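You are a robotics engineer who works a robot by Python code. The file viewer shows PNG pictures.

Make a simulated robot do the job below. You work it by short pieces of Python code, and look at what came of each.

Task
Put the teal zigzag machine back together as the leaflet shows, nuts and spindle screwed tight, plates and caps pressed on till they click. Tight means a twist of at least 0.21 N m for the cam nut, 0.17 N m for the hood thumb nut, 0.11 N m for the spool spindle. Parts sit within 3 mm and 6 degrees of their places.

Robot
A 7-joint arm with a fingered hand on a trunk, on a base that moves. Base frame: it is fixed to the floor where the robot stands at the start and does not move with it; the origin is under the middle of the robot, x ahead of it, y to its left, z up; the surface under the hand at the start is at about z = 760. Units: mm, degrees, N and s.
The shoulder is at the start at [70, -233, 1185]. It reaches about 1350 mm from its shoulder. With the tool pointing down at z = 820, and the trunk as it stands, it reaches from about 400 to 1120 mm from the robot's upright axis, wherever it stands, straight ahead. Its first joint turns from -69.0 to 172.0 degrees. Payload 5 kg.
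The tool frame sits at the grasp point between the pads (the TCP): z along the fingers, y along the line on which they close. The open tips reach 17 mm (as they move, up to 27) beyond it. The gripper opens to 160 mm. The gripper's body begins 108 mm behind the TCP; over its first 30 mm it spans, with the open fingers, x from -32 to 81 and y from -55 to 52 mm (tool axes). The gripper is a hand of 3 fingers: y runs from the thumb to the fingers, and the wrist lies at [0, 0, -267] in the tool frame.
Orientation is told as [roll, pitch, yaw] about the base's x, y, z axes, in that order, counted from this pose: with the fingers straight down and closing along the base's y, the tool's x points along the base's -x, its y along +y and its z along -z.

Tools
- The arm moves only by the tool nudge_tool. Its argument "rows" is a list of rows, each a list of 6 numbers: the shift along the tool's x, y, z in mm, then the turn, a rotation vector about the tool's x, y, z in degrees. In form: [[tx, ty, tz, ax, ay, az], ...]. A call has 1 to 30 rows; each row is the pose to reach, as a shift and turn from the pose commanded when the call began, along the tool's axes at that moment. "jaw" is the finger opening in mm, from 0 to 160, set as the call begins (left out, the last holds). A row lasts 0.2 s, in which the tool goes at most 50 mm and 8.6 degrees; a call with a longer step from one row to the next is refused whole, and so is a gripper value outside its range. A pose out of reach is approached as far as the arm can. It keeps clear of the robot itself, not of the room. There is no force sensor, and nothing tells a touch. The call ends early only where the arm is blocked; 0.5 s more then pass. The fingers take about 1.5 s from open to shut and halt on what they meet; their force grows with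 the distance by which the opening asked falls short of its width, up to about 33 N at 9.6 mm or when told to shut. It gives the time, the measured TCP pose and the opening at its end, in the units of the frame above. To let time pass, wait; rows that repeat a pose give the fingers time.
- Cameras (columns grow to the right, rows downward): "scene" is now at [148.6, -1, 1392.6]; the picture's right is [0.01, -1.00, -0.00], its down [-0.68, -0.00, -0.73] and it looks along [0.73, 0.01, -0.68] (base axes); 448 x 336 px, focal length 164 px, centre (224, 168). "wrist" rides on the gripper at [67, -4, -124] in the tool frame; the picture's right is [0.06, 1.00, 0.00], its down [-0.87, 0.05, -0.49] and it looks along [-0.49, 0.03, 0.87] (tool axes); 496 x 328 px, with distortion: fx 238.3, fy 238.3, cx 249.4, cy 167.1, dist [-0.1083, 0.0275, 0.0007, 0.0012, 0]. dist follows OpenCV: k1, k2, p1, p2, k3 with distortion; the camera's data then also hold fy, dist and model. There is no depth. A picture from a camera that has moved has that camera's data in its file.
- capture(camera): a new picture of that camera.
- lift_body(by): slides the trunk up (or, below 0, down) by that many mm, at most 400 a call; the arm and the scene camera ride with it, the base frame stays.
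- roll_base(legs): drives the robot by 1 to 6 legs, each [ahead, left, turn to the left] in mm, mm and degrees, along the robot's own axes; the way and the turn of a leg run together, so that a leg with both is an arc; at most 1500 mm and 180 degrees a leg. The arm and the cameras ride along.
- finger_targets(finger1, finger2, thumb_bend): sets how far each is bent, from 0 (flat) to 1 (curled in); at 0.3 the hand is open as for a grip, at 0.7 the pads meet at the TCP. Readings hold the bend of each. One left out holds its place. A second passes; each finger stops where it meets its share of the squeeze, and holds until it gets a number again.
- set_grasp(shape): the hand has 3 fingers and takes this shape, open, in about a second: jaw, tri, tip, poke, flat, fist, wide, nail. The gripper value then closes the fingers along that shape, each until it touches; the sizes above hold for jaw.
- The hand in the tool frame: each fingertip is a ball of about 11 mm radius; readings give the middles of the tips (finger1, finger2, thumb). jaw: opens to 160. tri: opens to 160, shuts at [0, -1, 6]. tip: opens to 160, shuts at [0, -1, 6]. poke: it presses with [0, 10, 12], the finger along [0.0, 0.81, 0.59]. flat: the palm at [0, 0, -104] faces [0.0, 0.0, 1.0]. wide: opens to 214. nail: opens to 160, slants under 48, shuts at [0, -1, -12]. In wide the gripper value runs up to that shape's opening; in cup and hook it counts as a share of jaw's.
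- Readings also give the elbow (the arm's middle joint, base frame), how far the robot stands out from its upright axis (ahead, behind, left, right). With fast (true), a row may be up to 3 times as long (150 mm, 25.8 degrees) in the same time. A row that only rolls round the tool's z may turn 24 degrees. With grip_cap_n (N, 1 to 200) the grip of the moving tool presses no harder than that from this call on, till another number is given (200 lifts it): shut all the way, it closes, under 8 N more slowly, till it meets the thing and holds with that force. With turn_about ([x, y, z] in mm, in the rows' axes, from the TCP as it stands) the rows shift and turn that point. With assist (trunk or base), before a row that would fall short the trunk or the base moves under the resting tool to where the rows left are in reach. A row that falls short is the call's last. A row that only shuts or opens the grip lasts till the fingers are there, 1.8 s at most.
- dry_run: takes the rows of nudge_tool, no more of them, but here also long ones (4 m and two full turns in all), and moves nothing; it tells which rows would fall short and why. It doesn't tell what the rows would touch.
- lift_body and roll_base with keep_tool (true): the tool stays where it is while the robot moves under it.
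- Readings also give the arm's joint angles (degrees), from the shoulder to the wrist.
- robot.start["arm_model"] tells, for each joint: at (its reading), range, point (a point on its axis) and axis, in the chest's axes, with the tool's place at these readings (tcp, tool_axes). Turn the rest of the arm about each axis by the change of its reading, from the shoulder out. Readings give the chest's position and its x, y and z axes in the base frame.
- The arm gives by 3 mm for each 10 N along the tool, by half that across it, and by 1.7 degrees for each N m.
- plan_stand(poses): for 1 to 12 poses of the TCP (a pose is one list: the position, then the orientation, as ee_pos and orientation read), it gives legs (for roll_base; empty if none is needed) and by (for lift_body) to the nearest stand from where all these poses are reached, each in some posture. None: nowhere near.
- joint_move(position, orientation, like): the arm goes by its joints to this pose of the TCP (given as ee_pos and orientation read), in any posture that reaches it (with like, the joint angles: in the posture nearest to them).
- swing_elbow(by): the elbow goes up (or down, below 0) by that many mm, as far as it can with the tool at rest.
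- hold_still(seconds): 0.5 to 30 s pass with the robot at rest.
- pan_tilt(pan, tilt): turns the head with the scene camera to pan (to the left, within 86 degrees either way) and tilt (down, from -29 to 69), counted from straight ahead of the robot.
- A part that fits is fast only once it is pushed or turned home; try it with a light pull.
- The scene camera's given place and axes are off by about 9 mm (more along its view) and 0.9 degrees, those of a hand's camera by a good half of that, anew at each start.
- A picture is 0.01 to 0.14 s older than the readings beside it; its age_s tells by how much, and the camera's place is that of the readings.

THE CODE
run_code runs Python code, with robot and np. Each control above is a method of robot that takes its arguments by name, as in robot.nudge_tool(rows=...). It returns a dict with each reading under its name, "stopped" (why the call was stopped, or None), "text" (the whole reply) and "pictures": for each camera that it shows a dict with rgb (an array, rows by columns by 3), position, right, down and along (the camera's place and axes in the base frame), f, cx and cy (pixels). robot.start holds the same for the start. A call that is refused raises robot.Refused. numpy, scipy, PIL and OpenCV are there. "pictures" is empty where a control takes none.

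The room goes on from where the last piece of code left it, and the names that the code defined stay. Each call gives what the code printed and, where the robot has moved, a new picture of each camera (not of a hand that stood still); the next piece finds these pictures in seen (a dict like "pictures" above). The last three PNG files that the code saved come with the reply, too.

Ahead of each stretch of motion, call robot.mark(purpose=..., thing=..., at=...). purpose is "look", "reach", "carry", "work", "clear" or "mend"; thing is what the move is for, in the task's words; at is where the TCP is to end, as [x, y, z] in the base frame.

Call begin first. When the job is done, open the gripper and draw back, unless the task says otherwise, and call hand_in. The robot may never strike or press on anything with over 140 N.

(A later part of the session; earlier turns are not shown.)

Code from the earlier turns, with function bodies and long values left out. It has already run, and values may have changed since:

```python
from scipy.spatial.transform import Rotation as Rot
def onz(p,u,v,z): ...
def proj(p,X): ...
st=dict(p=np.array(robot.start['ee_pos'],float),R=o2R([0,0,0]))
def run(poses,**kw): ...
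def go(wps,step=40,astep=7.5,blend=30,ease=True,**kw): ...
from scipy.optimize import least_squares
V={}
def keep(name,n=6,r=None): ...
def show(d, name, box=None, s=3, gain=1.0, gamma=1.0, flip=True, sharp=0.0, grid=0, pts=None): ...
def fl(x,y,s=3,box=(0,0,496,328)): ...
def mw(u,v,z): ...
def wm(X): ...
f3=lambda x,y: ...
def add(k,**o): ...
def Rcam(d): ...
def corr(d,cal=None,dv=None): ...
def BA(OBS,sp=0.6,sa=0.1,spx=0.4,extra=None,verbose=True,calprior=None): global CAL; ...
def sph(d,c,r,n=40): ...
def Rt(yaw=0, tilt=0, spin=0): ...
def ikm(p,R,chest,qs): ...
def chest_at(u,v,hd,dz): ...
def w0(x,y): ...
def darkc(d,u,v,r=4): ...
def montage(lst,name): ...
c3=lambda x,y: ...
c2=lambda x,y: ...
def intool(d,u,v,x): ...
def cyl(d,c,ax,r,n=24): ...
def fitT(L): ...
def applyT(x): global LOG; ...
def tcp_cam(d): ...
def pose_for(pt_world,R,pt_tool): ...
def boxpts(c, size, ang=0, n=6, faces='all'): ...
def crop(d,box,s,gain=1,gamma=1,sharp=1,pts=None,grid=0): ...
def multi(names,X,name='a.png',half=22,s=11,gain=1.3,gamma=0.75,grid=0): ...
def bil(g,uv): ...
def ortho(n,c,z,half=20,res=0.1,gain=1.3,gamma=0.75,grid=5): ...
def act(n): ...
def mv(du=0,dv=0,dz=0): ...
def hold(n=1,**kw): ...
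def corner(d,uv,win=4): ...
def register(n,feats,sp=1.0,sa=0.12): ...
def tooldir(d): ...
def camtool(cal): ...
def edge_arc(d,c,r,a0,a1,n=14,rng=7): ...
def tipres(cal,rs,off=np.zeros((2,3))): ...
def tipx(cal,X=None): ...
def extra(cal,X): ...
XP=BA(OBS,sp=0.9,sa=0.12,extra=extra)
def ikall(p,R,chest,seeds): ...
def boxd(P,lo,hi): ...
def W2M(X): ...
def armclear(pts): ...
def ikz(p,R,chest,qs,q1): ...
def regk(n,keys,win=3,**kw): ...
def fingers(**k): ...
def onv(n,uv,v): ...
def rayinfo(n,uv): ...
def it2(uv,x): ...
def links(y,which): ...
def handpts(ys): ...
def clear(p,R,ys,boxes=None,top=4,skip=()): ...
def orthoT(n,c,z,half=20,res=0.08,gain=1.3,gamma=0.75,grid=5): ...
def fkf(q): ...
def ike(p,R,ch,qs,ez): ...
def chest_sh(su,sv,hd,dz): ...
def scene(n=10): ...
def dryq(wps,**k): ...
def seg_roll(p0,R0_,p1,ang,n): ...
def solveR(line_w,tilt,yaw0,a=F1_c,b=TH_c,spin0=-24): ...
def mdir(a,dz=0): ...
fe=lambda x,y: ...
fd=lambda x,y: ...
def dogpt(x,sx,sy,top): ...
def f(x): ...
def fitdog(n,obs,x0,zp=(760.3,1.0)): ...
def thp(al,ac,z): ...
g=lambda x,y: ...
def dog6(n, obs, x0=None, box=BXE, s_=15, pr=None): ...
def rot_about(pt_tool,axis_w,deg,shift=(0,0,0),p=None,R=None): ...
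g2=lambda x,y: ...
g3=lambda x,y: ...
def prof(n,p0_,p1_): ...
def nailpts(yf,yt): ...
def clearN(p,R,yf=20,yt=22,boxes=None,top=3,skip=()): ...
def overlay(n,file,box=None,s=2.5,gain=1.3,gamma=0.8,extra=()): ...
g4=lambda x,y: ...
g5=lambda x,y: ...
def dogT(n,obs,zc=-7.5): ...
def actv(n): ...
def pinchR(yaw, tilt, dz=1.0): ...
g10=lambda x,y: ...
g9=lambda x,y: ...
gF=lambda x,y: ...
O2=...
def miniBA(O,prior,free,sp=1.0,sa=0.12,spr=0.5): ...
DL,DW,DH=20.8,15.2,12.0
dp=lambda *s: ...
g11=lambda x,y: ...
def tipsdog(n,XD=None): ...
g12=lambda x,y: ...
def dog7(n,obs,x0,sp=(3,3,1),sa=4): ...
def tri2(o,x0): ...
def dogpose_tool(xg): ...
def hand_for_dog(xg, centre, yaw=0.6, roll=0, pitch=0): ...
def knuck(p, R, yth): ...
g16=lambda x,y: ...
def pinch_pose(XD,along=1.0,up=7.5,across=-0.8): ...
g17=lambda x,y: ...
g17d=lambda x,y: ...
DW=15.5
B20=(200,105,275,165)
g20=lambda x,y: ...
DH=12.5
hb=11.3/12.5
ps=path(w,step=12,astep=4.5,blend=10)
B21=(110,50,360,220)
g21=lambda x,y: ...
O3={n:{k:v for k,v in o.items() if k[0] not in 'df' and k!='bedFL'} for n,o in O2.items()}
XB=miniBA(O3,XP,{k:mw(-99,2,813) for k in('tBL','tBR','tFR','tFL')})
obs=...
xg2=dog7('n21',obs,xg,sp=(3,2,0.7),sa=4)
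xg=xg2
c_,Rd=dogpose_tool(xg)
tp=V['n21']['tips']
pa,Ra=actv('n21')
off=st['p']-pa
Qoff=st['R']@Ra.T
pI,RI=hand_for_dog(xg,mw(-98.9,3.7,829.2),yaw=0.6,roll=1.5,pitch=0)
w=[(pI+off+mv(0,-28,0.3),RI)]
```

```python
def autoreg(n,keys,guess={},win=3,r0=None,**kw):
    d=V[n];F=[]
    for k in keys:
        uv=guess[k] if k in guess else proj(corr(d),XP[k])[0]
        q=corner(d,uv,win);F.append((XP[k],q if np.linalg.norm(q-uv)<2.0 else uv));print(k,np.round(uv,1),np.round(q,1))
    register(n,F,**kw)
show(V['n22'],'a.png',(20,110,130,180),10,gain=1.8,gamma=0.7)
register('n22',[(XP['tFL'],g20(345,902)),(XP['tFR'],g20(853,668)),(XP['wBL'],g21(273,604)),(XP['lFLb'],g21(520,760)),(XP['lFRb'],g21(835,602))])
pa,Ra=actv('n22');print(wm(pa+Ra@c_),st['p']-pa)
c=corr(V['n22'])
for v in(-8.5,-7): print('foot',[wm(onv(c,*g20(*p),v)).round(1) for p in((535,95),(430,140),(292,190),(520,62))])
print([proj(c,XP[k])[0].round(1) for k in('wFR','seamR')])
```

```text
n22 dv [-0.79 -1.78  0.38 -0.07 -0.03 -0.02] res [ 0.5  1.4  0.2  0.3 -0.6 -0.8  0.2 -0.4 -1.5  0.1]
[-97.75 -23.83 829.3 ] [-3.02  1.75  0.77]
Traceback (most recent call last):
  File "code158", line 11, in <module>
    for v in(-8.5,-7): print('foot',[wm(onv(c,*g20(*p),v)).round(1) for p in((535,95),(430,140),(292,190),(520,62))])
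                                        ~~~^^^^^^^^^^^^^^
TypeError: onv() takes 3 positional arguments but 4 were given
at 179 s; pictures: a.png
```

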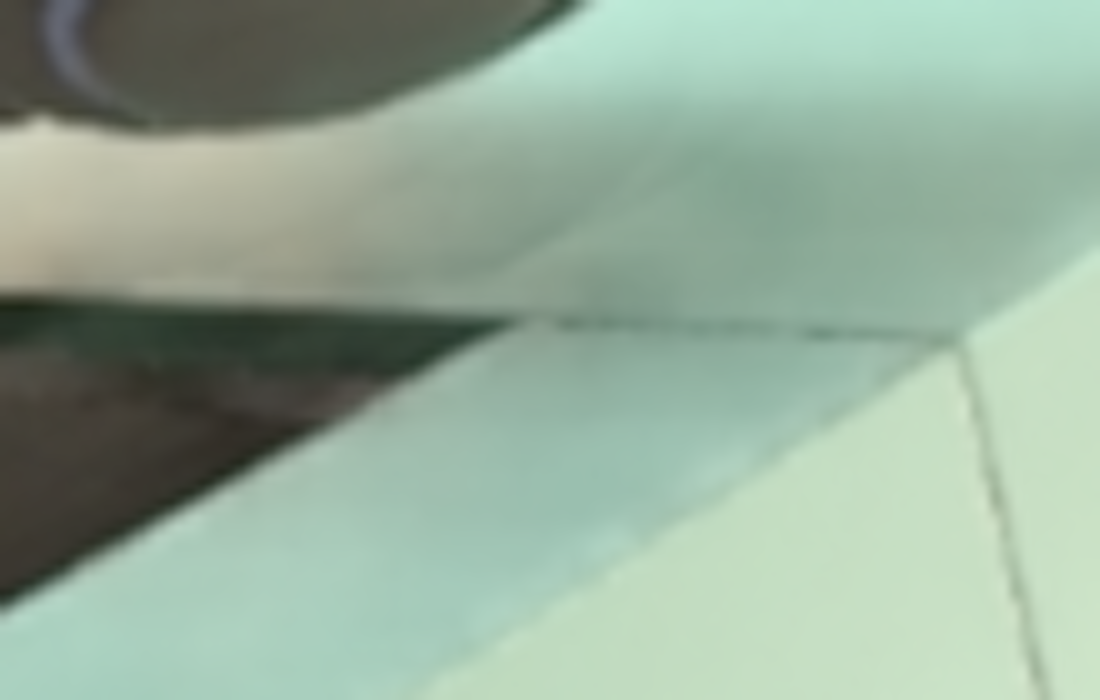

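```python
gx=lambda x,y:np.array(fl(x,y,10,(20,110,130,180)))
register('n22',[(XP['tFL'],g20(345,902)),(XP['tFR'],g20(853,668)),(XP['wBL'],g21(273,604)),(XP['lFLb'],g21(520,760)),(XP['lFRb'],g21(835,602)),(XP['wFR'],gx(528,317)),(XP['seamR'],gx(957,338))])
pa,Ra=actv('n22');print(wm(pa+Ra@c_),st['p']-pa,Rot.from_matrix(st['R']@Ra.T).as_rotvec(degrees=True))
c=corr(V['n22'])
for v in(-8.5,-7): print('foot',[wm(onv(c,g20(*p),v)).round(1) for p in((535,95),(430,140),(292,190),(520,62))])
obs=[((1,-1,0),g20(545,698)),((1,1,0),g20(952,510)),((1,-1,hb),g20(432,385)),((1,1,hb),g20(835,208)),((-0.93,0.36,1),g20(520,203))]
xg3=dog7('n22',obs,xg,sp=(3,2,0.7),sa=4)
```

```text
n22 dv [-0.64 -1.62 -0.29  0.   -0.19 -0.08] res [ 0.5  1.7  0.2  0.6 -0.4 -0.5  0.2 -0.2 -1.7  0.4  0.1  0.1 -0.1 -0.7]
[-97.74 -23.6  829.02] [-3.21  1.71  1.04] [-0.02  0.22  0.36]
Traceback (most recent call last):
  File "code159", line 5, in <module>
    for v in(-8.5,-7): print('foot',[wm(onv(c,g20(*p),v)).round(1) for p in((535,95),(430,140),(292,190),(520,62))])
                                        ~~~^^^^^^^^^^^^^
  File "code51", line 3, in onv
    o,d=ray(corr(V[n]),*uv);t=(v-(o-O)@MV)/(d@MV);return wm(o+t*d)
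                 ~^^^
TypeError: unhashable type: 'dict'
at 179 s; pictures: none, as the robot has not moved
```

```python
for v in(-8.5,-7): print('foot',[onv('n22',g20(*p),v).round(1) for p in((535,95),(430,140),(292,190),(520,62))])
obs=[((1,-1,0),g20(545,698)),((1,1,0),g20(952,510)),((1,-1,hb),g20(432,385)),((1,1,hb),g20(835,208)),((-0.93,0.36,1),g20(520,203))]
xg3=dog7('n22',obs,xg,sp=(3,2,0.7),sa=4)
print([wm(pa+Ra@t).round(1) for t in tp[[0,2]]])
```

```text
foot [array([-91.6,  -8.5, 838.4]), array([-96.3,  -8.5, 838.2]), array([-102.2,   -8.5,  838.3]), array([-91.7,  -8.5, 839.8])]
foot [array([-91.1,  -7. , 838.2]), array([-95.9,  -7. , 838. ]), array([-101.9,   -7. ,  838.2]), array([-91.3,  -7. , 839.7])]
n22 change [-0.17  0.04 -0.06 -0.21  0.05 -0.05] res [-0.4 -0.1  0.2 -0.3  0.6  0.1 -0.5  0.3  0.1  0. ]
  tool centre [ 9.08 -6.69  4.92]  world axes rows(long,across,up)
 [[ 0.01 -1.   -0.  ]
 [ 1.    0.01  0.02]
 [-0.02 -0.    1.  ]]
   tip in dog frame (from base) [  0.57 -15.69   8.53]
   tip in dog frame (from base) [ 0.29 17.58  7.73]
[array([-113.4,  -24.1,  830.9]), array([-80.2, -23.7, 830.9])]
at 179 s; pictures: none, as the robot has not moved
```

```python
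p0=st['p'].copy()
run([(p0+mv(-1.3*a,27.3*b,0.2*a),st['R']) for a,b in((0.7,0.08),(1,0.25),(1,0.45),(1,0.65),(1,0.83),(1,0.95),(1,1))])
print(st['r']['fingertips'],st['r']['joint angles'])
keep('n23',16);overlay('n23','a.png',B21,5,gain=1.9,gamma=0.7);show(V['n23'],'b.png',(195,70,290,165),11,gain=2.0,gamma=0.7)
```

```text
t=180.1 pos=[490.9, 409.6, 842.3] ori=[35.4, -49.6, -32.4] w=17.7 stop=None err [1.11 0.39 0.06] [ 0.1  -0.07 -0.33]
[[15.3, 7.7, 2.5], [-14.6, 98.4, 2.8], [-0.5, -21.5, 4.7]] [-3.4, -2.9, -60.2, 102.8, 68.2, -33.9, -80.7]
at 180 s; pictures: scene, wrist, a.png, b.png
```

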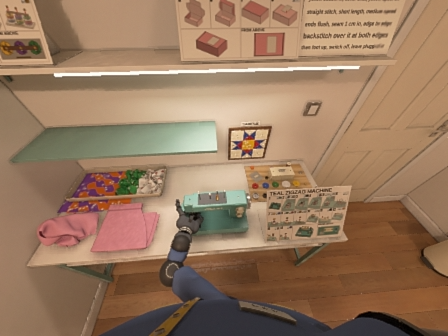

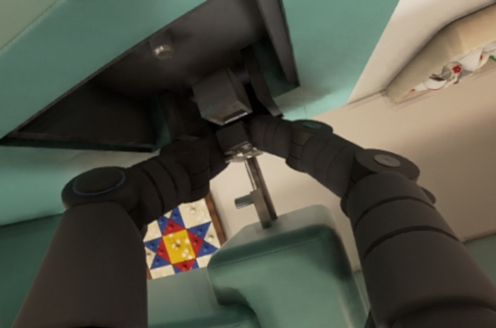

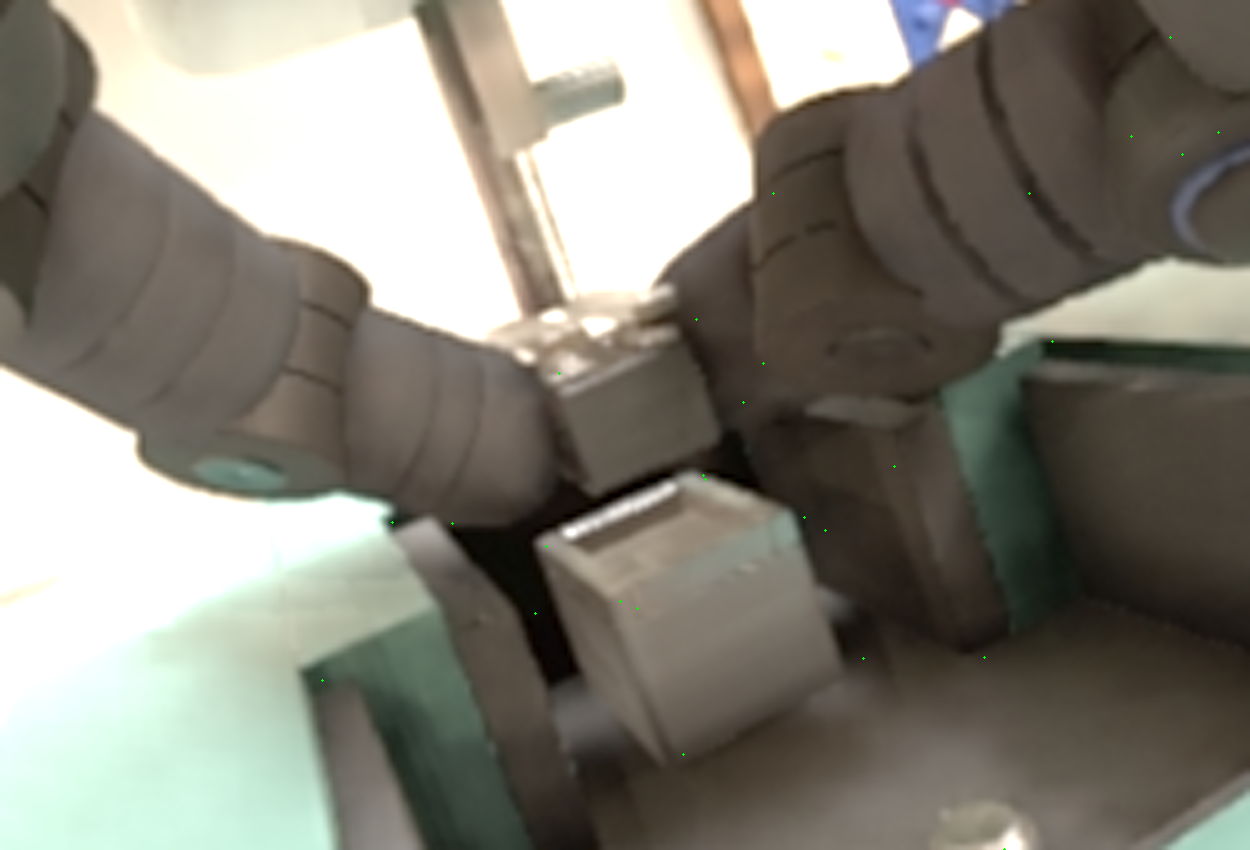

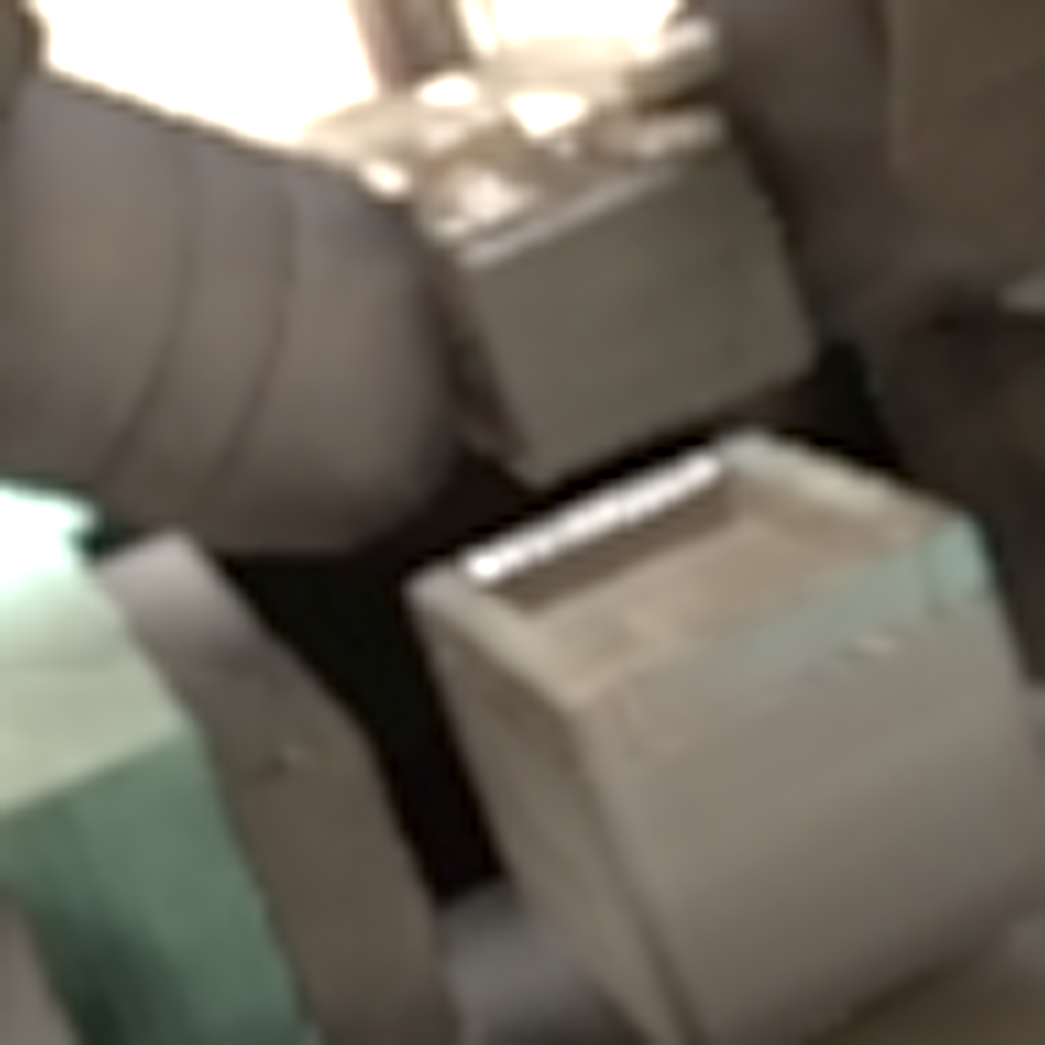

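```python
B23=(195,70,290,165);g23=lambda x,y:np.array(fl(x,y,11,B23))
show(V['n23'],'a.png',(0,110,110,180),10,gain=2.2,gamma=0.7)
F=[(XP['tFL'],g23(575,712)),(XP['tFR'],g23(975,515)),(XP['tBL'],g23(402,587)),(XP['tBR'],g23(750,430)),(XP['wBL'],g21(298,668)),(XP['wBR'],g21(1042,338)),(XP['nBL'],g21(379,515)),(XP['lFRb'],g21(968,654))]
register('n23',F)
pa,Ra=actv('n23');print(wm(pa+Ra@c_),st['p']-pa,Rot.from_matrix(st['R']@Ra.T).as_rotvec(degrees=True))
obs=[((1,-1,0),g23(535,492)),((1,1,0),g23(822,360)),((1,-1,hb),g23(460,265)),((1,1,hb),g23(738,145))]
xg4=dog7('n23',obs,xg,sp=(3,2,0.7),sa=1)
c=corr(V['n23'])
# predicted footprint of the dog on the rim plane
c4,R4=dogpose_tool(xg4)
cs=[pa+Ra@(c4+R4@np.array([a*DL/2,b*DW/2,-DH/2])) for a,b in((1,1),(1,-1),(-1,-1),(-1,1),(1,1))]
pts=[proj(c,np.r_[(cs[i]*(1-t)+cs[i+1]*t)[:2],812.8])[0] for i in range(4) for t in np.linspace(0,1,14)]
show(V['n23'],'b.png',B23,11,gain=2.0,gamma=0.7,pts=pts);print([wm(x).round(1) for x in cs[:4]])
print('inner',[wm(onz(c,*g23(*p),812.8)).round(1) for p in((465,578),(725,465))])
```

```text
n23 dv [ 0.39 -1.06 -1.27 -0.27  0.01  0.  ] res [ 1.2  0.8  0.4 -0.6 -0.1  0.1 -0.2  0.  -0.9 -0.8  0.2  0.3  0.1 -0.2 -0.6  0.1]
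[-99.37   2.06 829.04] [-1.57  1.74  1.24] [0.26 0.05 0.29]
n23 change [ 0.38 -0.3  -0.23 -0.67 -0.25 -0.02] res [-0.8  1.3  1.   0.1  0.7 -0.8 -0.8 -0.5]
  tool centre [ 9.62 -6.63  4.53]  world axes rows(long,across,up)
 [[ 0.01 -1.    0.  ]
 [ 1.    0.01  0.01]
 [-0.01  0.    1.  ]]
   tip in dog frame (from base) [  0.02 -15.37   8.58]
   tip in dog frame (from base) [-0.24 17.89  8.05]
[array([-91.7,  -8.7, 822.8]), array([-107.2,   -8.8,  822.5]), array([-107.3,   12. ,  822.4]), array([-91.8,  12.1, 822.7])]
inner [array([-107.8,   14. ,  812.8]), array([-91. ,  14. , 812.8])]
at 180 s; pictures: a.png, b.png
```

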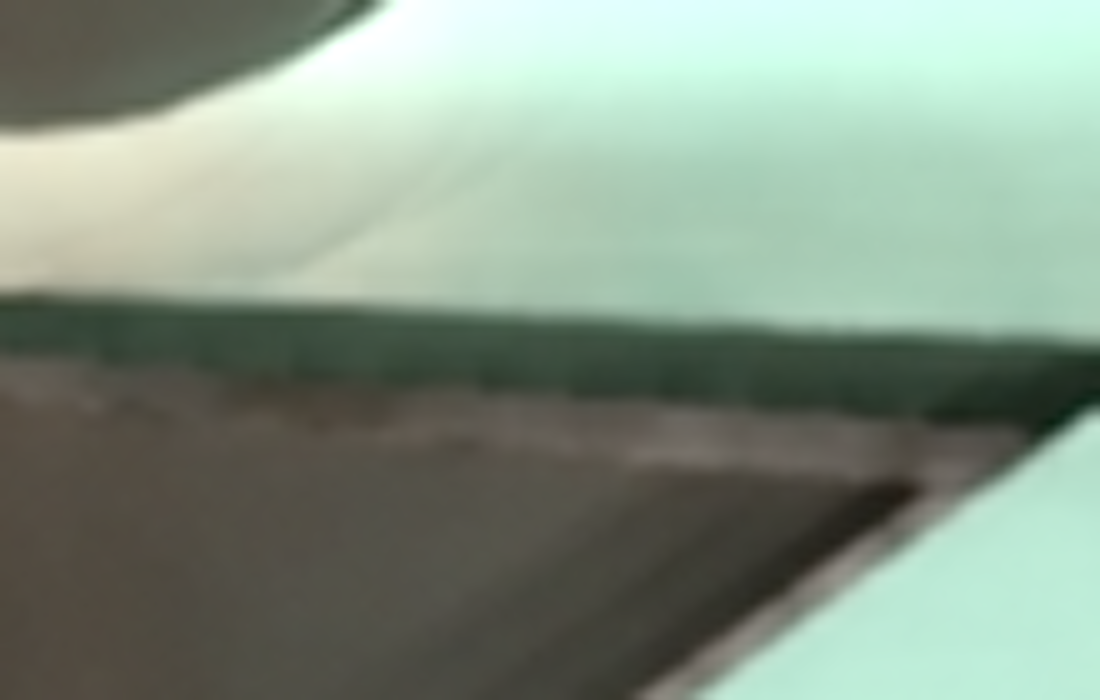

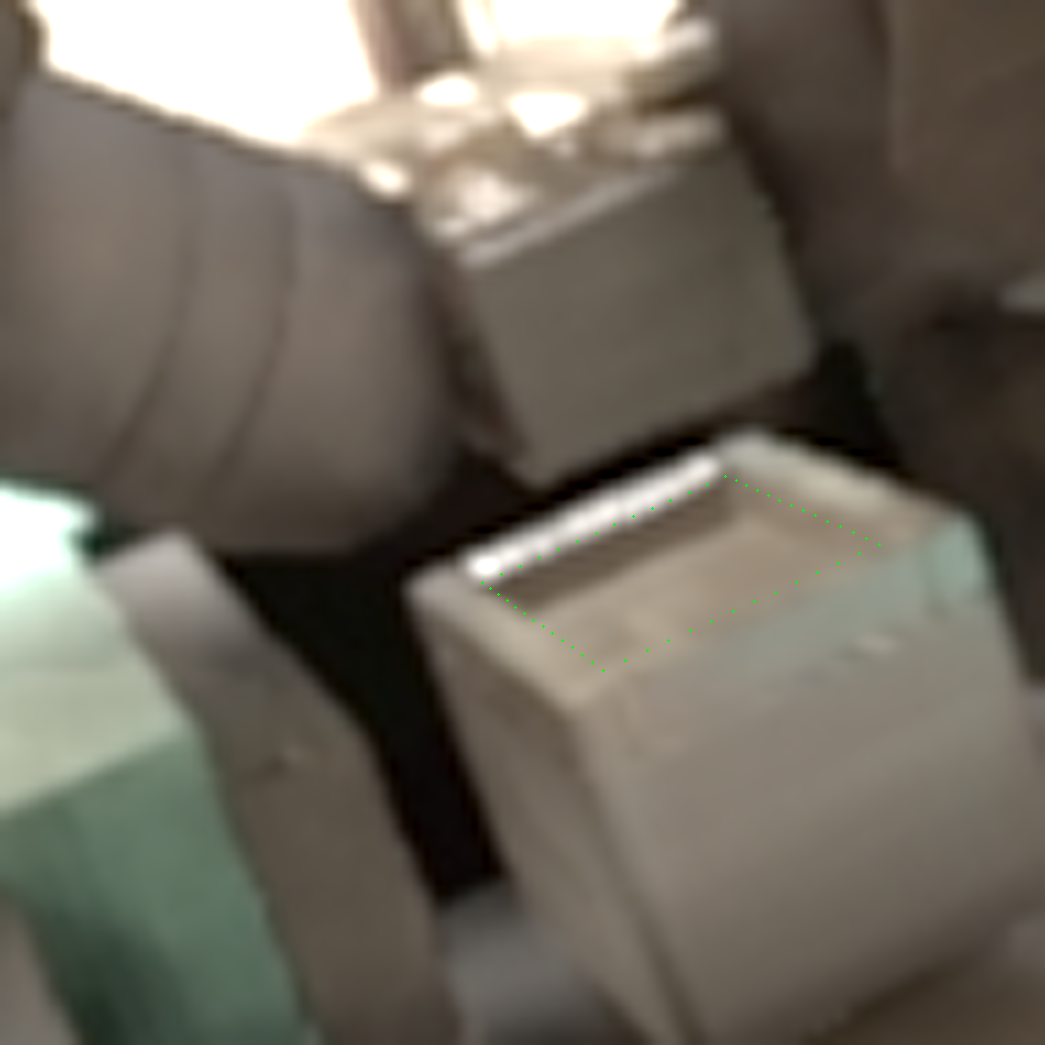

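```python
run([(st['p']+mv(0.3,1.6,0),st['R'])],grip_cap_n=30)
keep('n24',12);show(V['n24'],'a.png',B23,11,gain=2.0,gamma=0.7,pts=pts);print(st['r']['fingertips'])
```

```text
t=180.7 pos=[492.7, 409.4, 843.8] ori=[35.4, -49.6, -32.4] w=18.2 stop=None err [1.29 0.09 1.56] [ 0.1  -0.07 -0.33]
[[14.4, 4.5, 3.4], [-14.6, 98.4, 2.8], [0.2, -23.8, 5.1]]
at 181 s; pictures: scene, wrist, a.png
```

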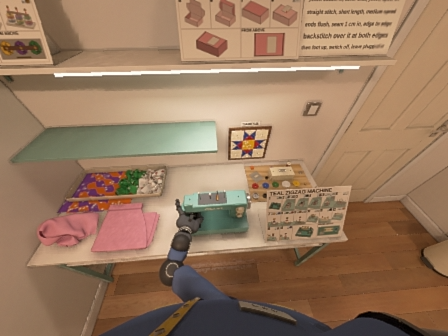

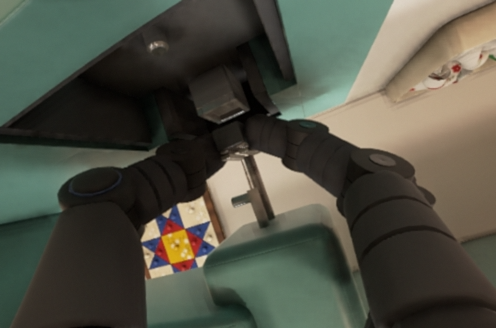

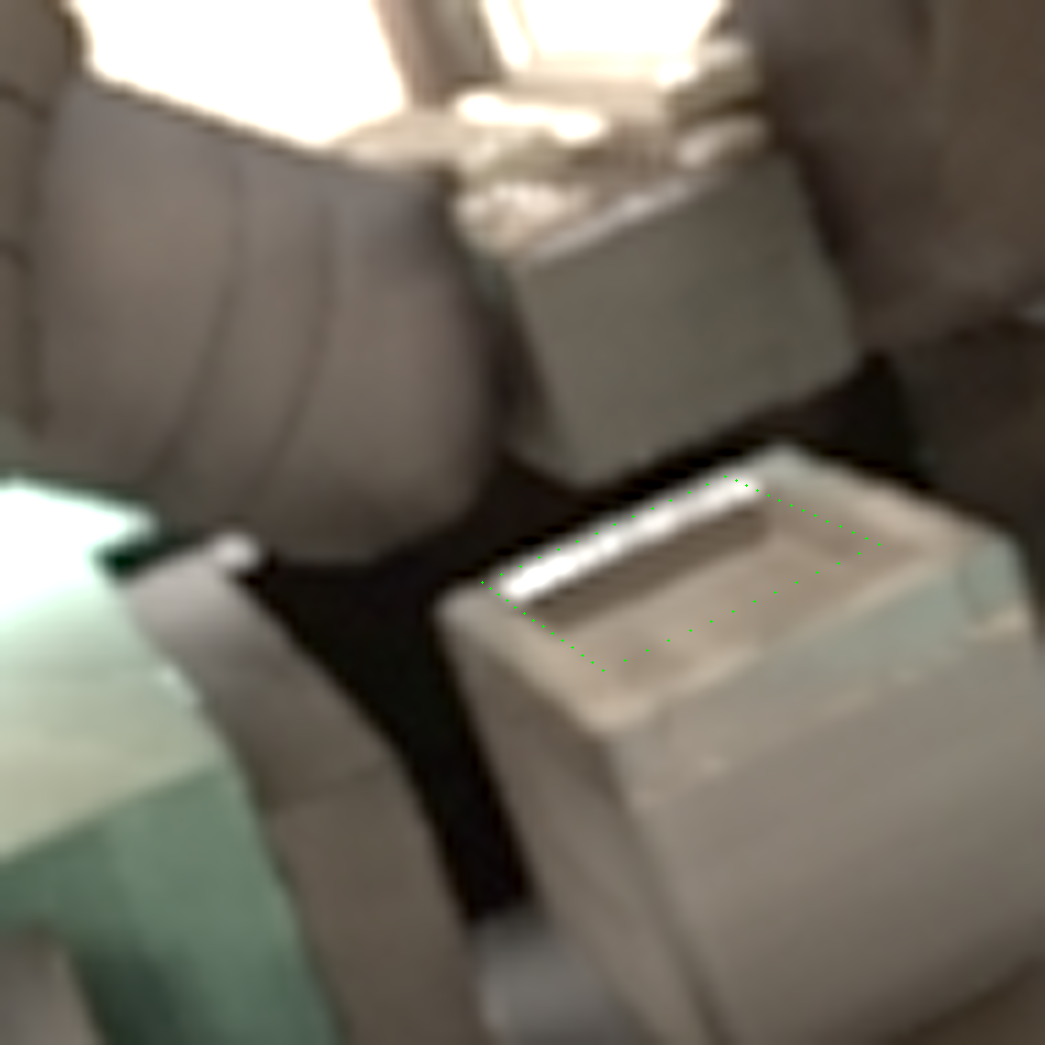

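```python
hold(2,grip_cap_n=14)
keep('n25',12);show(V['n25'],'a.png',B23,11,gain=2.0,gamma=0.7,pts=pts);print(st['r']['fingertips']);overlay('n25','b.png',B21,5,gain=1.9,gamma=0.7)
```

```text
t=181.4 pos=[493.1, 408.3, 842.7] ori=[35.2, -49.7, -32.2] w=18.4 stop=None err [ 1.69 -1.01  0.46] [-0.06 -0.08 -0.28]
[[15.1, 6.8, 3.9], [-14.6, 98.4, 2.8], [-0.1, -22.2, 5.5]]
at 181 s; pictures: scene, wrist, a.png, b.png
```

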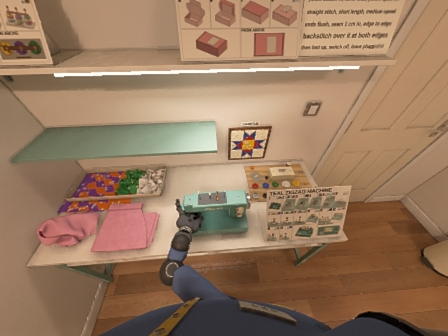

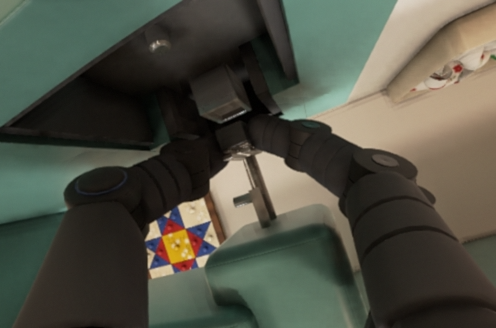

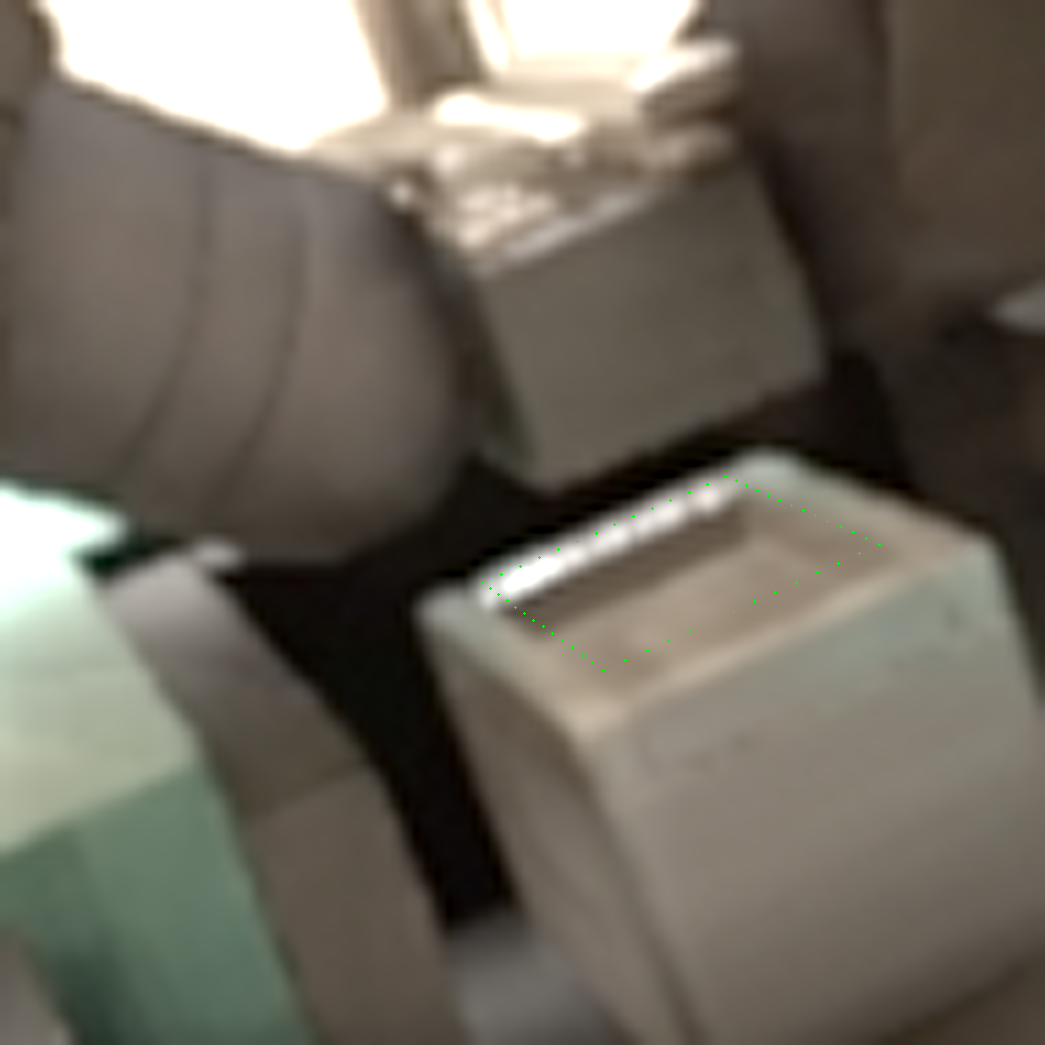

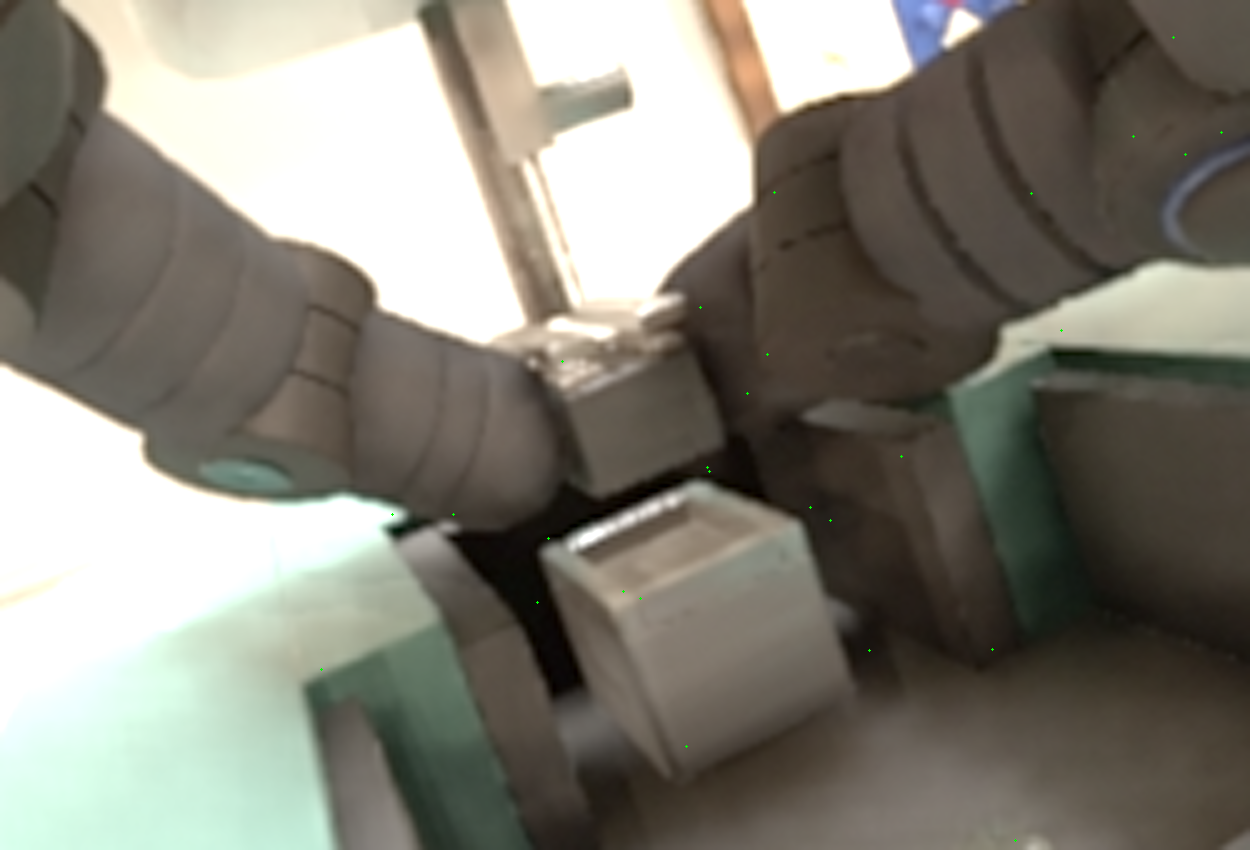

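```python
F=[(XP['tFL'],g23(585,735)),(XP['tFR'],g23(997,542)),(XP['tBL'],g23(410,607)),(XP['tBR'],g23(763,447)),(XP['wBL'],g21(302,685)),(XP['wBR'],g21(1054,347)),(XP['nBL'],g21(382,526)),(XP['lFRb'],g21(980,668))]
register('n25',F,sp=2)
pa,Ra=actv('n25');print(st['p']-pa)
obs=[((1,-1,0),g23(548,498)),((1,1,0),g23(832,365)),((1,-1,hb),g23(473,272)),((1,1,hb),g23(748,150))]
xg4=dog7('n25',obs,xg,sp=(3,2,0.7),sa=1)
c=corr(V['n25']);c4,R4=dogpose_tool(xg4);print(wm(pa+Ra@c4))
cs=[pa+Ra@(c4+R4@np.array([a*DL/2,b*DW/2,-DH/2])) for a,b in((1,1),(1,-1),(-1,-1),(-1,1),(1,1))]
pts=[proj(c,np.r_[(cs[i]*(1-t)+cs[i+1]*t)[:2],812.8])[0] for i in range(4) for t in np.linspace(0,1,14)]
show(V['n25'],'b.png',B23,11,gain=2.0,gamma=0.7,pts=pts);print([wm(x).round(1) for x in cs[:4]],[wm(pa+Ra@t).round(1) for t in V['n25']['tips'][[0,2]]])
```

```text
n25 dv [ 0.95 -1.6   0.84 -0.16 -0.01  0.01] res [ 0.9  0.3  0.7 -0.4 -0.2 -0.  -0.2 -0.2 -0.4 -0.5  0.1  0.4  0.2  0.1 -0.5  0.3]
[-1.94  1.58  0.44]
n25 change [ 0.33  0.13 -0.72 -0.41 -0.19  0.12] res [-0.7  1.3  0.8  0.2  0.9 -0.8 -0.9 -0.6]
  tool centre [ 9.76 -7.19  4.85]  world axes rows(long,across,up)
 [[ 0.01 -1.    0.  ]
 [ 1.    0.01  0.02]
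 [-0.02  0.    1.  ]]
   tip in dog frame (from base) [ -0.98 -14.84   8.2 ]
   tip in dog frame (from base) [-0.44 17.93  7.46]
[-98.97   3.75 829.12]
[array([-91. ,  -6.6, 823.1]), array([-106.5,   -6.7,  822.7]), array([-106.6,   14.1,  822.7]), array([-91.1,  14.2, 823. ])] [array([-113.9,    4.6,  830.7]), array([-81.1,   4.3, 830.8])]
at 181 s; pictures: b.png
```

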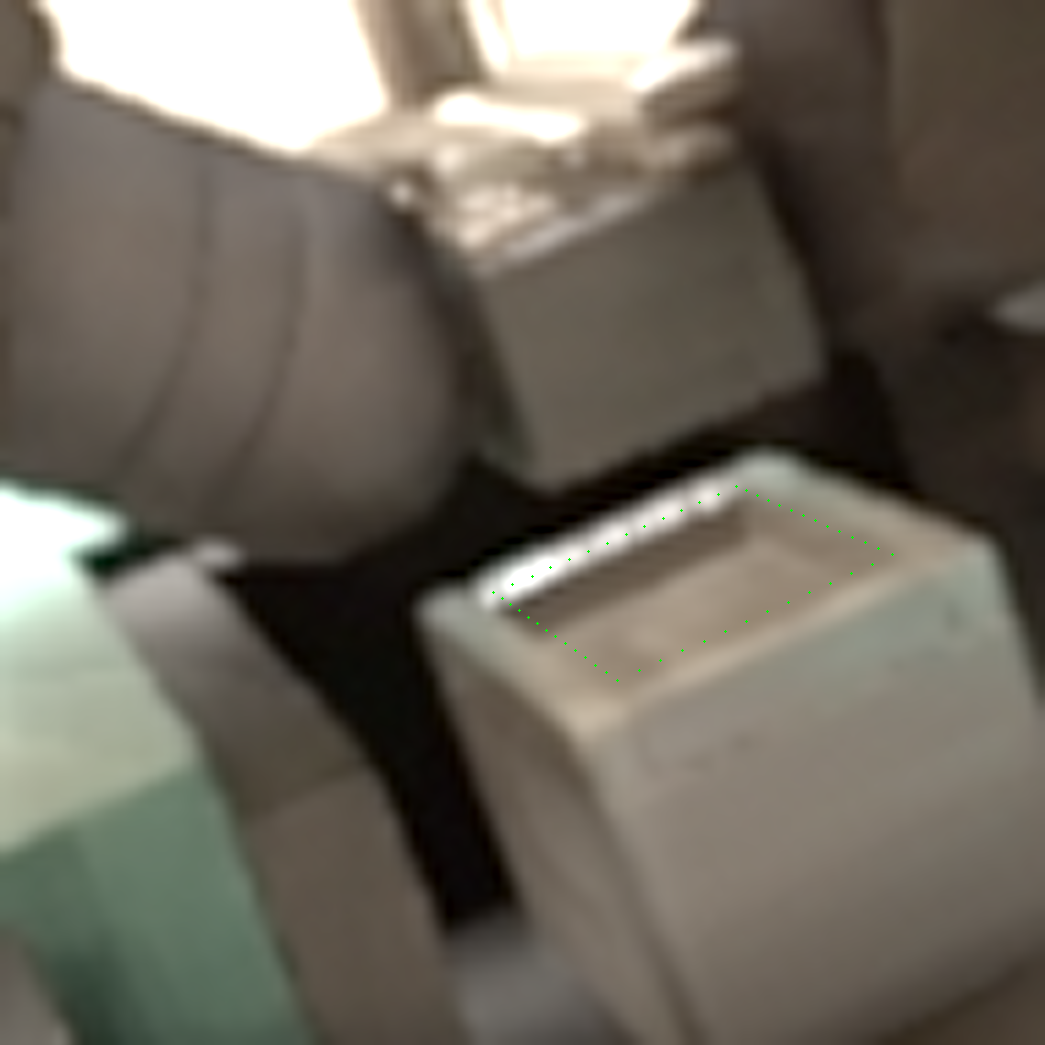

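```python
fingers(finger1=0.675,thumb_bend=0.638)
keep('n26',12);show(V['n26'],'a.png',B23,11,gain=2.0,gamma=0.7)
```

```text
t=182.7 pos=[491.8, 409.7, 843.1] ori=[35.3, -49.8, -32.2] w=29.2 stop=None [0.68, 0.24, 0.63] [[14.7, 16.0, 4.5], [-14.6, 98.4, 2.8], [0.7, -25.9, 5.5]]
at 183 s; pictures: scene, wrist, a.png
```

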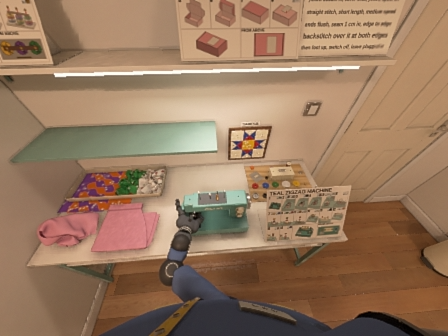

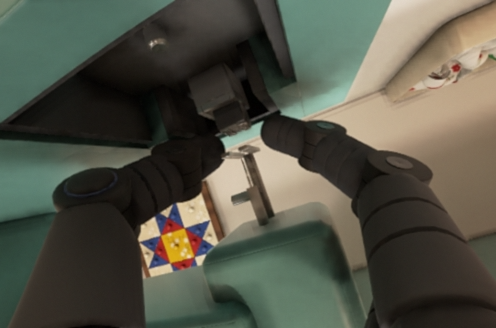

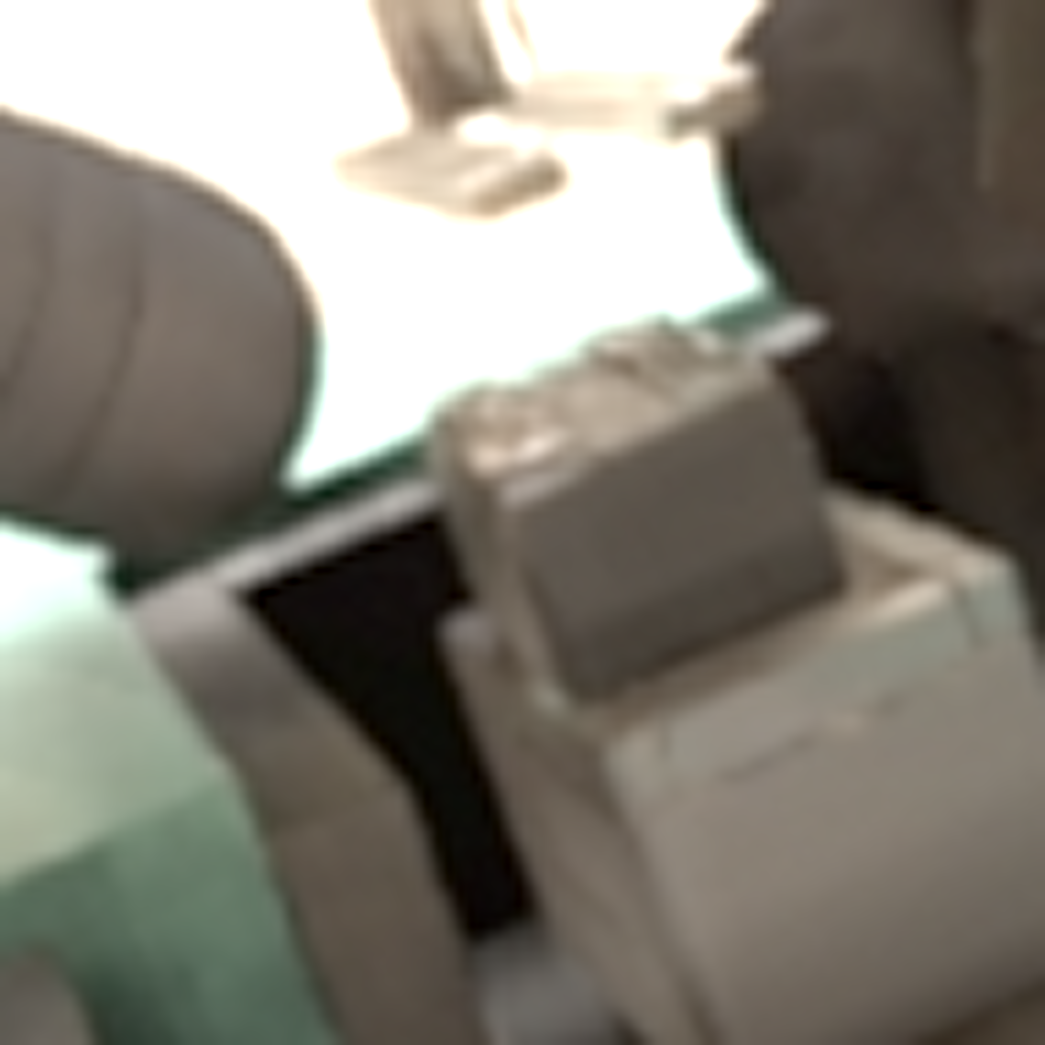

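```python
overlay('n26','b.png',B21,5,gain=1.9,gamma=0.7)
register('n26',[(XP['tFL'],g23(605,755)),(XP['tFR'],g23(1015,560)),(XP['tBL'],g23(433,622)),(XP['nBL'],g23(95,575))],sp=2)
obs=[((1,-1,0),g23(582,708)),((1,1,0),g23(853,590)),((1,-1,hb),g23(500,500)),((1,1,hb),g23(780,385)),((-1,-1,hb),g23(425,432)),((-0.93,0.36,1),g23(585,345)),((-0.93,1,1),g23(672,315))]
def dogW(n,obs,x0,sp=(5,5,2),sa=(8,8,8)):
    c=corr(V[n])
    def pose(x):
        L=mv(np.sin(np.radians(x[3])),-np.cos(np.radians(x[3])),0);W=np.cross([0,0,1],L);return mw(*x[:3]),np.c_[L,W,[0,0,1]]@Rot.from_euler('xy',x[4:6],degrees=True).as_matrix()
    def P(x,s):
        o,R=pose(x);return o+R@np.array([s[0]*DL/2,s[1]*DW/2,s[2]*DH])
    s=least_squares(lambda x:np.r_[np.ravel([proj(c,P(x,s))[0]-uv for s,uv in obs])/0.4,(x-x0)/np.r_[sp,sa]],x0)
    print(n,'base centre,yaw,roll,pitch',s.x,'+-',np.sqrt(np.diag(np.linalg.inv(s.jac.T@s.jac))),'res',s.fun[:2*len(obs)].round(1))
    print([wm(P(s.x,(a,b,0))).round(1) for a in(1,-1) for b in(-1,1)]);return s.x
xw=dogW('n26',obs,np.array([-100,5,812.8,0,0,0.]))
```

```text
n26 dv [ 0.33 -0.74 -0.03  0.03  0.   -0.02] res [ 0.1  0.3  0.  -0.4 -0.4 -0.3  0.2  0.4]
n26 base centre,yaw,roll,pitch [-100.32    7.31  812.14   -4.45    0.49   -0.8 ] +- [0.36 1.23 0.35 0.58 0.65 0.62] res [ 1.  -0.1 -0.3  0.4 -0.2 -0.3 -0.5  0.2 -0.1 -0.  -1.  -0.3  1.1  0.2]
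[array([-108.8,   -2.5,  812.2]), array([-93.4,  -3.7, 812.4]), array([-107.2,   18.3,  811.9]), array([-91.8,  17.1, 812.1])]
at 183 s; pictures: b.png
```

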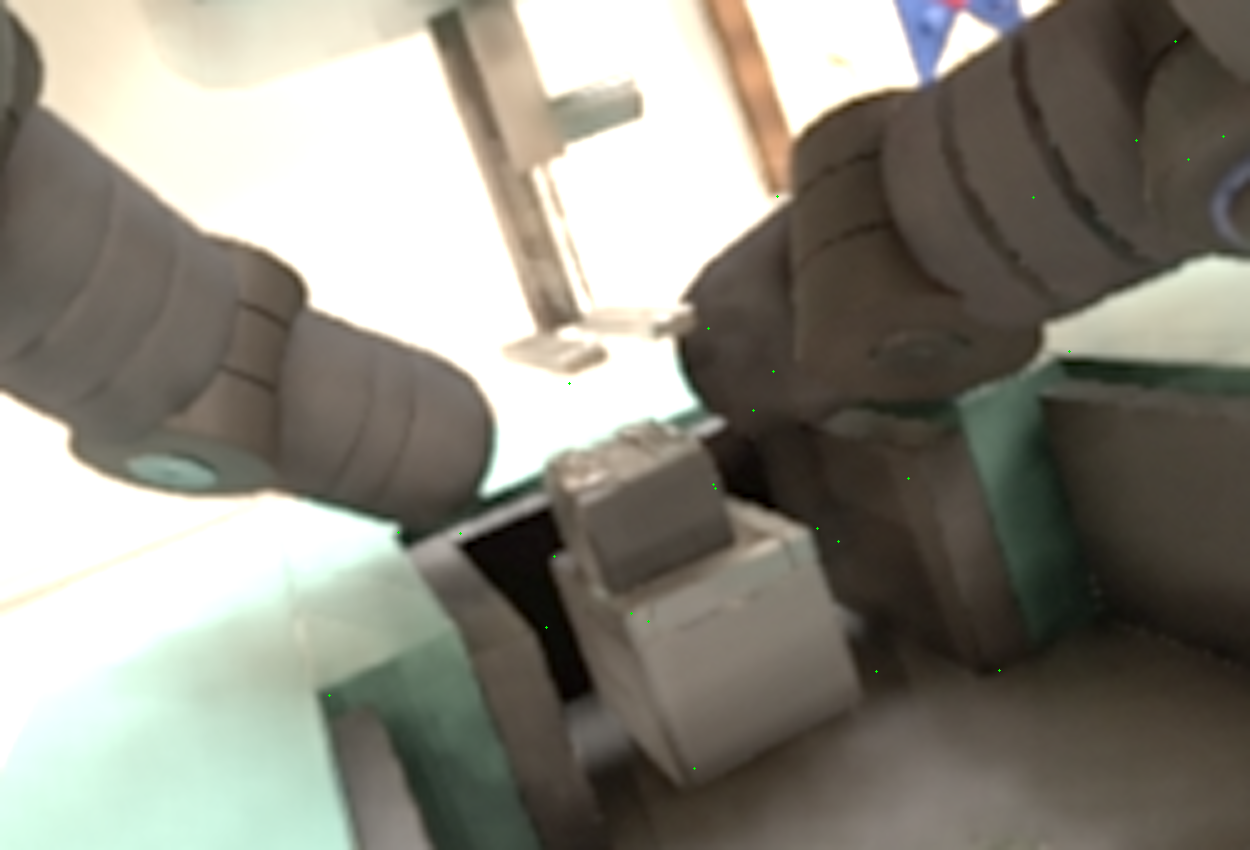

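```python
register('n26',[(XP['tFL'],g23(605,755)),(XP['tFR'],g23(1015,560)),(XP['tBL'],g23(433,622)),(XP['nBL'],g23(95,575)),(XP['wBL'],g21(316,693)),(XP['wBR'],g21(1063,358)),(XP['lFRb'],g21(990,678))],sp=2)
xw=dogW('n26',obs,np.array([-100,5,812.8,0,0,0.]))
pa,Ra=actv('n26');print(st['p']-pa)
F1P=[(15,16,5.2),(15,12,5.5),(15,9,4.2),(15,7,3.3),(15,4.5,2.6)];THP=[(0,-25,5.2),(0,-21,5.3),(0,-18.5,5.3),(0,-16,5.3)]
for dz in(0,-1.5,-3):
    print(dz,[wm(pa+[0,0,dz]+Ra@np.array(t)).round(1).tolist() for t in F1P],[wm(pa+[0,0,dz]+Ra@np.array(t)).round(1).tolist() for t in THP])
    print(clear(pa+[0,0,dz],Ra,(7,98,-18.5),top=7),knuck(pa+[0,0,dz],Ra,-18.5))
```

```text
n26 dv [ 0.17 -0.86 -0.04 -0.18 -0.03  0.04] res [ 0.3  0.2  0.3 -0.7 -0.2 -0.3  0.3  0.4 -0.7 -1.1  0.1  0.4 -0.4  0.5]
n26 base centre,yaw,roll,pitch [-100.2     7.17  812.22   -4.4     0.7    -0.79] +- [0.36 1.23 0.35 0.58 0.65 0.62] res [ 1.  -0.1 -0.3  0.4 -0.2 -0.4 -0.5  0.2 -0.1 -0.  -1.  -0.3  1.1  0.2]
[array([-108.7,   -2.6,  812.3]), array([-93.3,  -3.8, 812.5]), array([-107.1,   18.1,  812. ]), array([-91.7,  16.9, 812.2])]
[-1.46  0.78 -1.15]
0 [[-122.8, 8.1, 835.1], [-119.2, 7.2, 833.4], [-116.6, 5.3, 833.0], [-114.9, 3.9, 832.8], [-112.7, 2.6, 832.2]] [[-79.6, 3.0, 831.4], [-83.1, 4.2, 832.8], [-85.3, 4.9, 833.8], [-87.5, 5.7, 834.7]]
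[(-6.0, 'foot', 'th0'), (0.1, 'needle', 'th0'), (3.4, 'ledNL', 'f10'), (4.8, 'ledNR', 'th0'), (5.7, 'bedNL', 'f10'), (5.7, 'head', 'f12'), (7.0, 'bedNR', 'th0')] [array([-77.2, -19.9, 826.3]), array([-58.1, -54.2, 832. ])]
-1.5 [[-122.8, 8.1, 833.6], [-119.2, 7.2, 831.9], [-116.6, 5.3, 831.5], [-114.9, 3.9, 831.3], [-112.7, 2.6, 830.7]] [[-79.6, 3.0, 829.9], [-83.1, 4.2, 831.3], [-85.3, 4.9, 832.3], [-87.5, 5.7, 833.2]]
[(-5.1, 'foot', 'th0'), (0.8, 'needle', 'th0'), (2.1, 'ledNL', 'f10'), (3.5, 'ledNR', 'th0'), (4.5, 'bedNL', 'f10'), (5.7, 'head', 'f22'), (6.0, 'bedNR', 'th0')] [array([-77.2, -19.9, 824.8]), array([-58.1, -54.2, 830.5])]
-3 [[-122.8, 8.1, 832.1], [-119.2, 7.2, 830.4], [-116.6, 5.3, 830.0], [-114.9, 3.9, 829.8], [-112.7, 2.6, 829.2]] [[-79.6, 3.0, 828.4], [-83.1, 4.2, 829.8], [-85.3, 4.9, 830.8], [-87.5, 5.7, 831.7]]
[(-4.1, 'foot', 'th0'), (0.8, 'ledNL', 'f10'), (1.7, 'needle', 'th0'), (2.2, 'ledNR', 'th0'), (3.4, 'bedNL', 'f10'), (5.0, 'bedNR', 'th0'), (5.7, 'head', 'f22')] [array([-77.2, -19.9, 823.3]), array([-58.1, -54.2, 829. ])]
at 183 s; pictures: none, as the robot has not moved
```

```python
robot.mark(purpose='work',thing='feed dog',at=[float(x) for x in st['p']+mv(0,-3.5,-1.5)])
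fingers(finger1=0.69,thumb_bend=0.652)
run([(st['p']+mv(0,0,-1.3),st['R'])],grip_cap_n=9)
fingers(finger1=0.73)
keep('n27',12);show(V['n27'],'a.png',B23,11,gain=2.0,gamma=0.7)
```

```text
t=184.0 pos=[491.9, 408.8, 842.3] ori=[35.3, -49.7, -32.3] w=23.3 stop=None [0.69, 0.24, 0.65] [[14.7, 11.9, 7.2], [-14.6, 98.4, 2.8], [-0.3, -23.1, 5.1]]
t=184.7 pos=[493.9, 409.0, 841.7] ori=[35.4, -49.6, -32.3] w=22.5 stop=None err [ 2.49 -0.31  0.76] [ 0.1  -0.07 -0.23]
t=186.0 pos=[494.0, 409.4, 842.2] ori=[35.4, -49.6, -32.3] w=15.3 stop=None [0.73, 0.24, 0.64] [[14.8, 3.8, 1.9], [-14.6, 98.4, 2.8], [-0.6, -22.3, 3.8]]
at 186 s; pictures: scene, wrist, a.png
```

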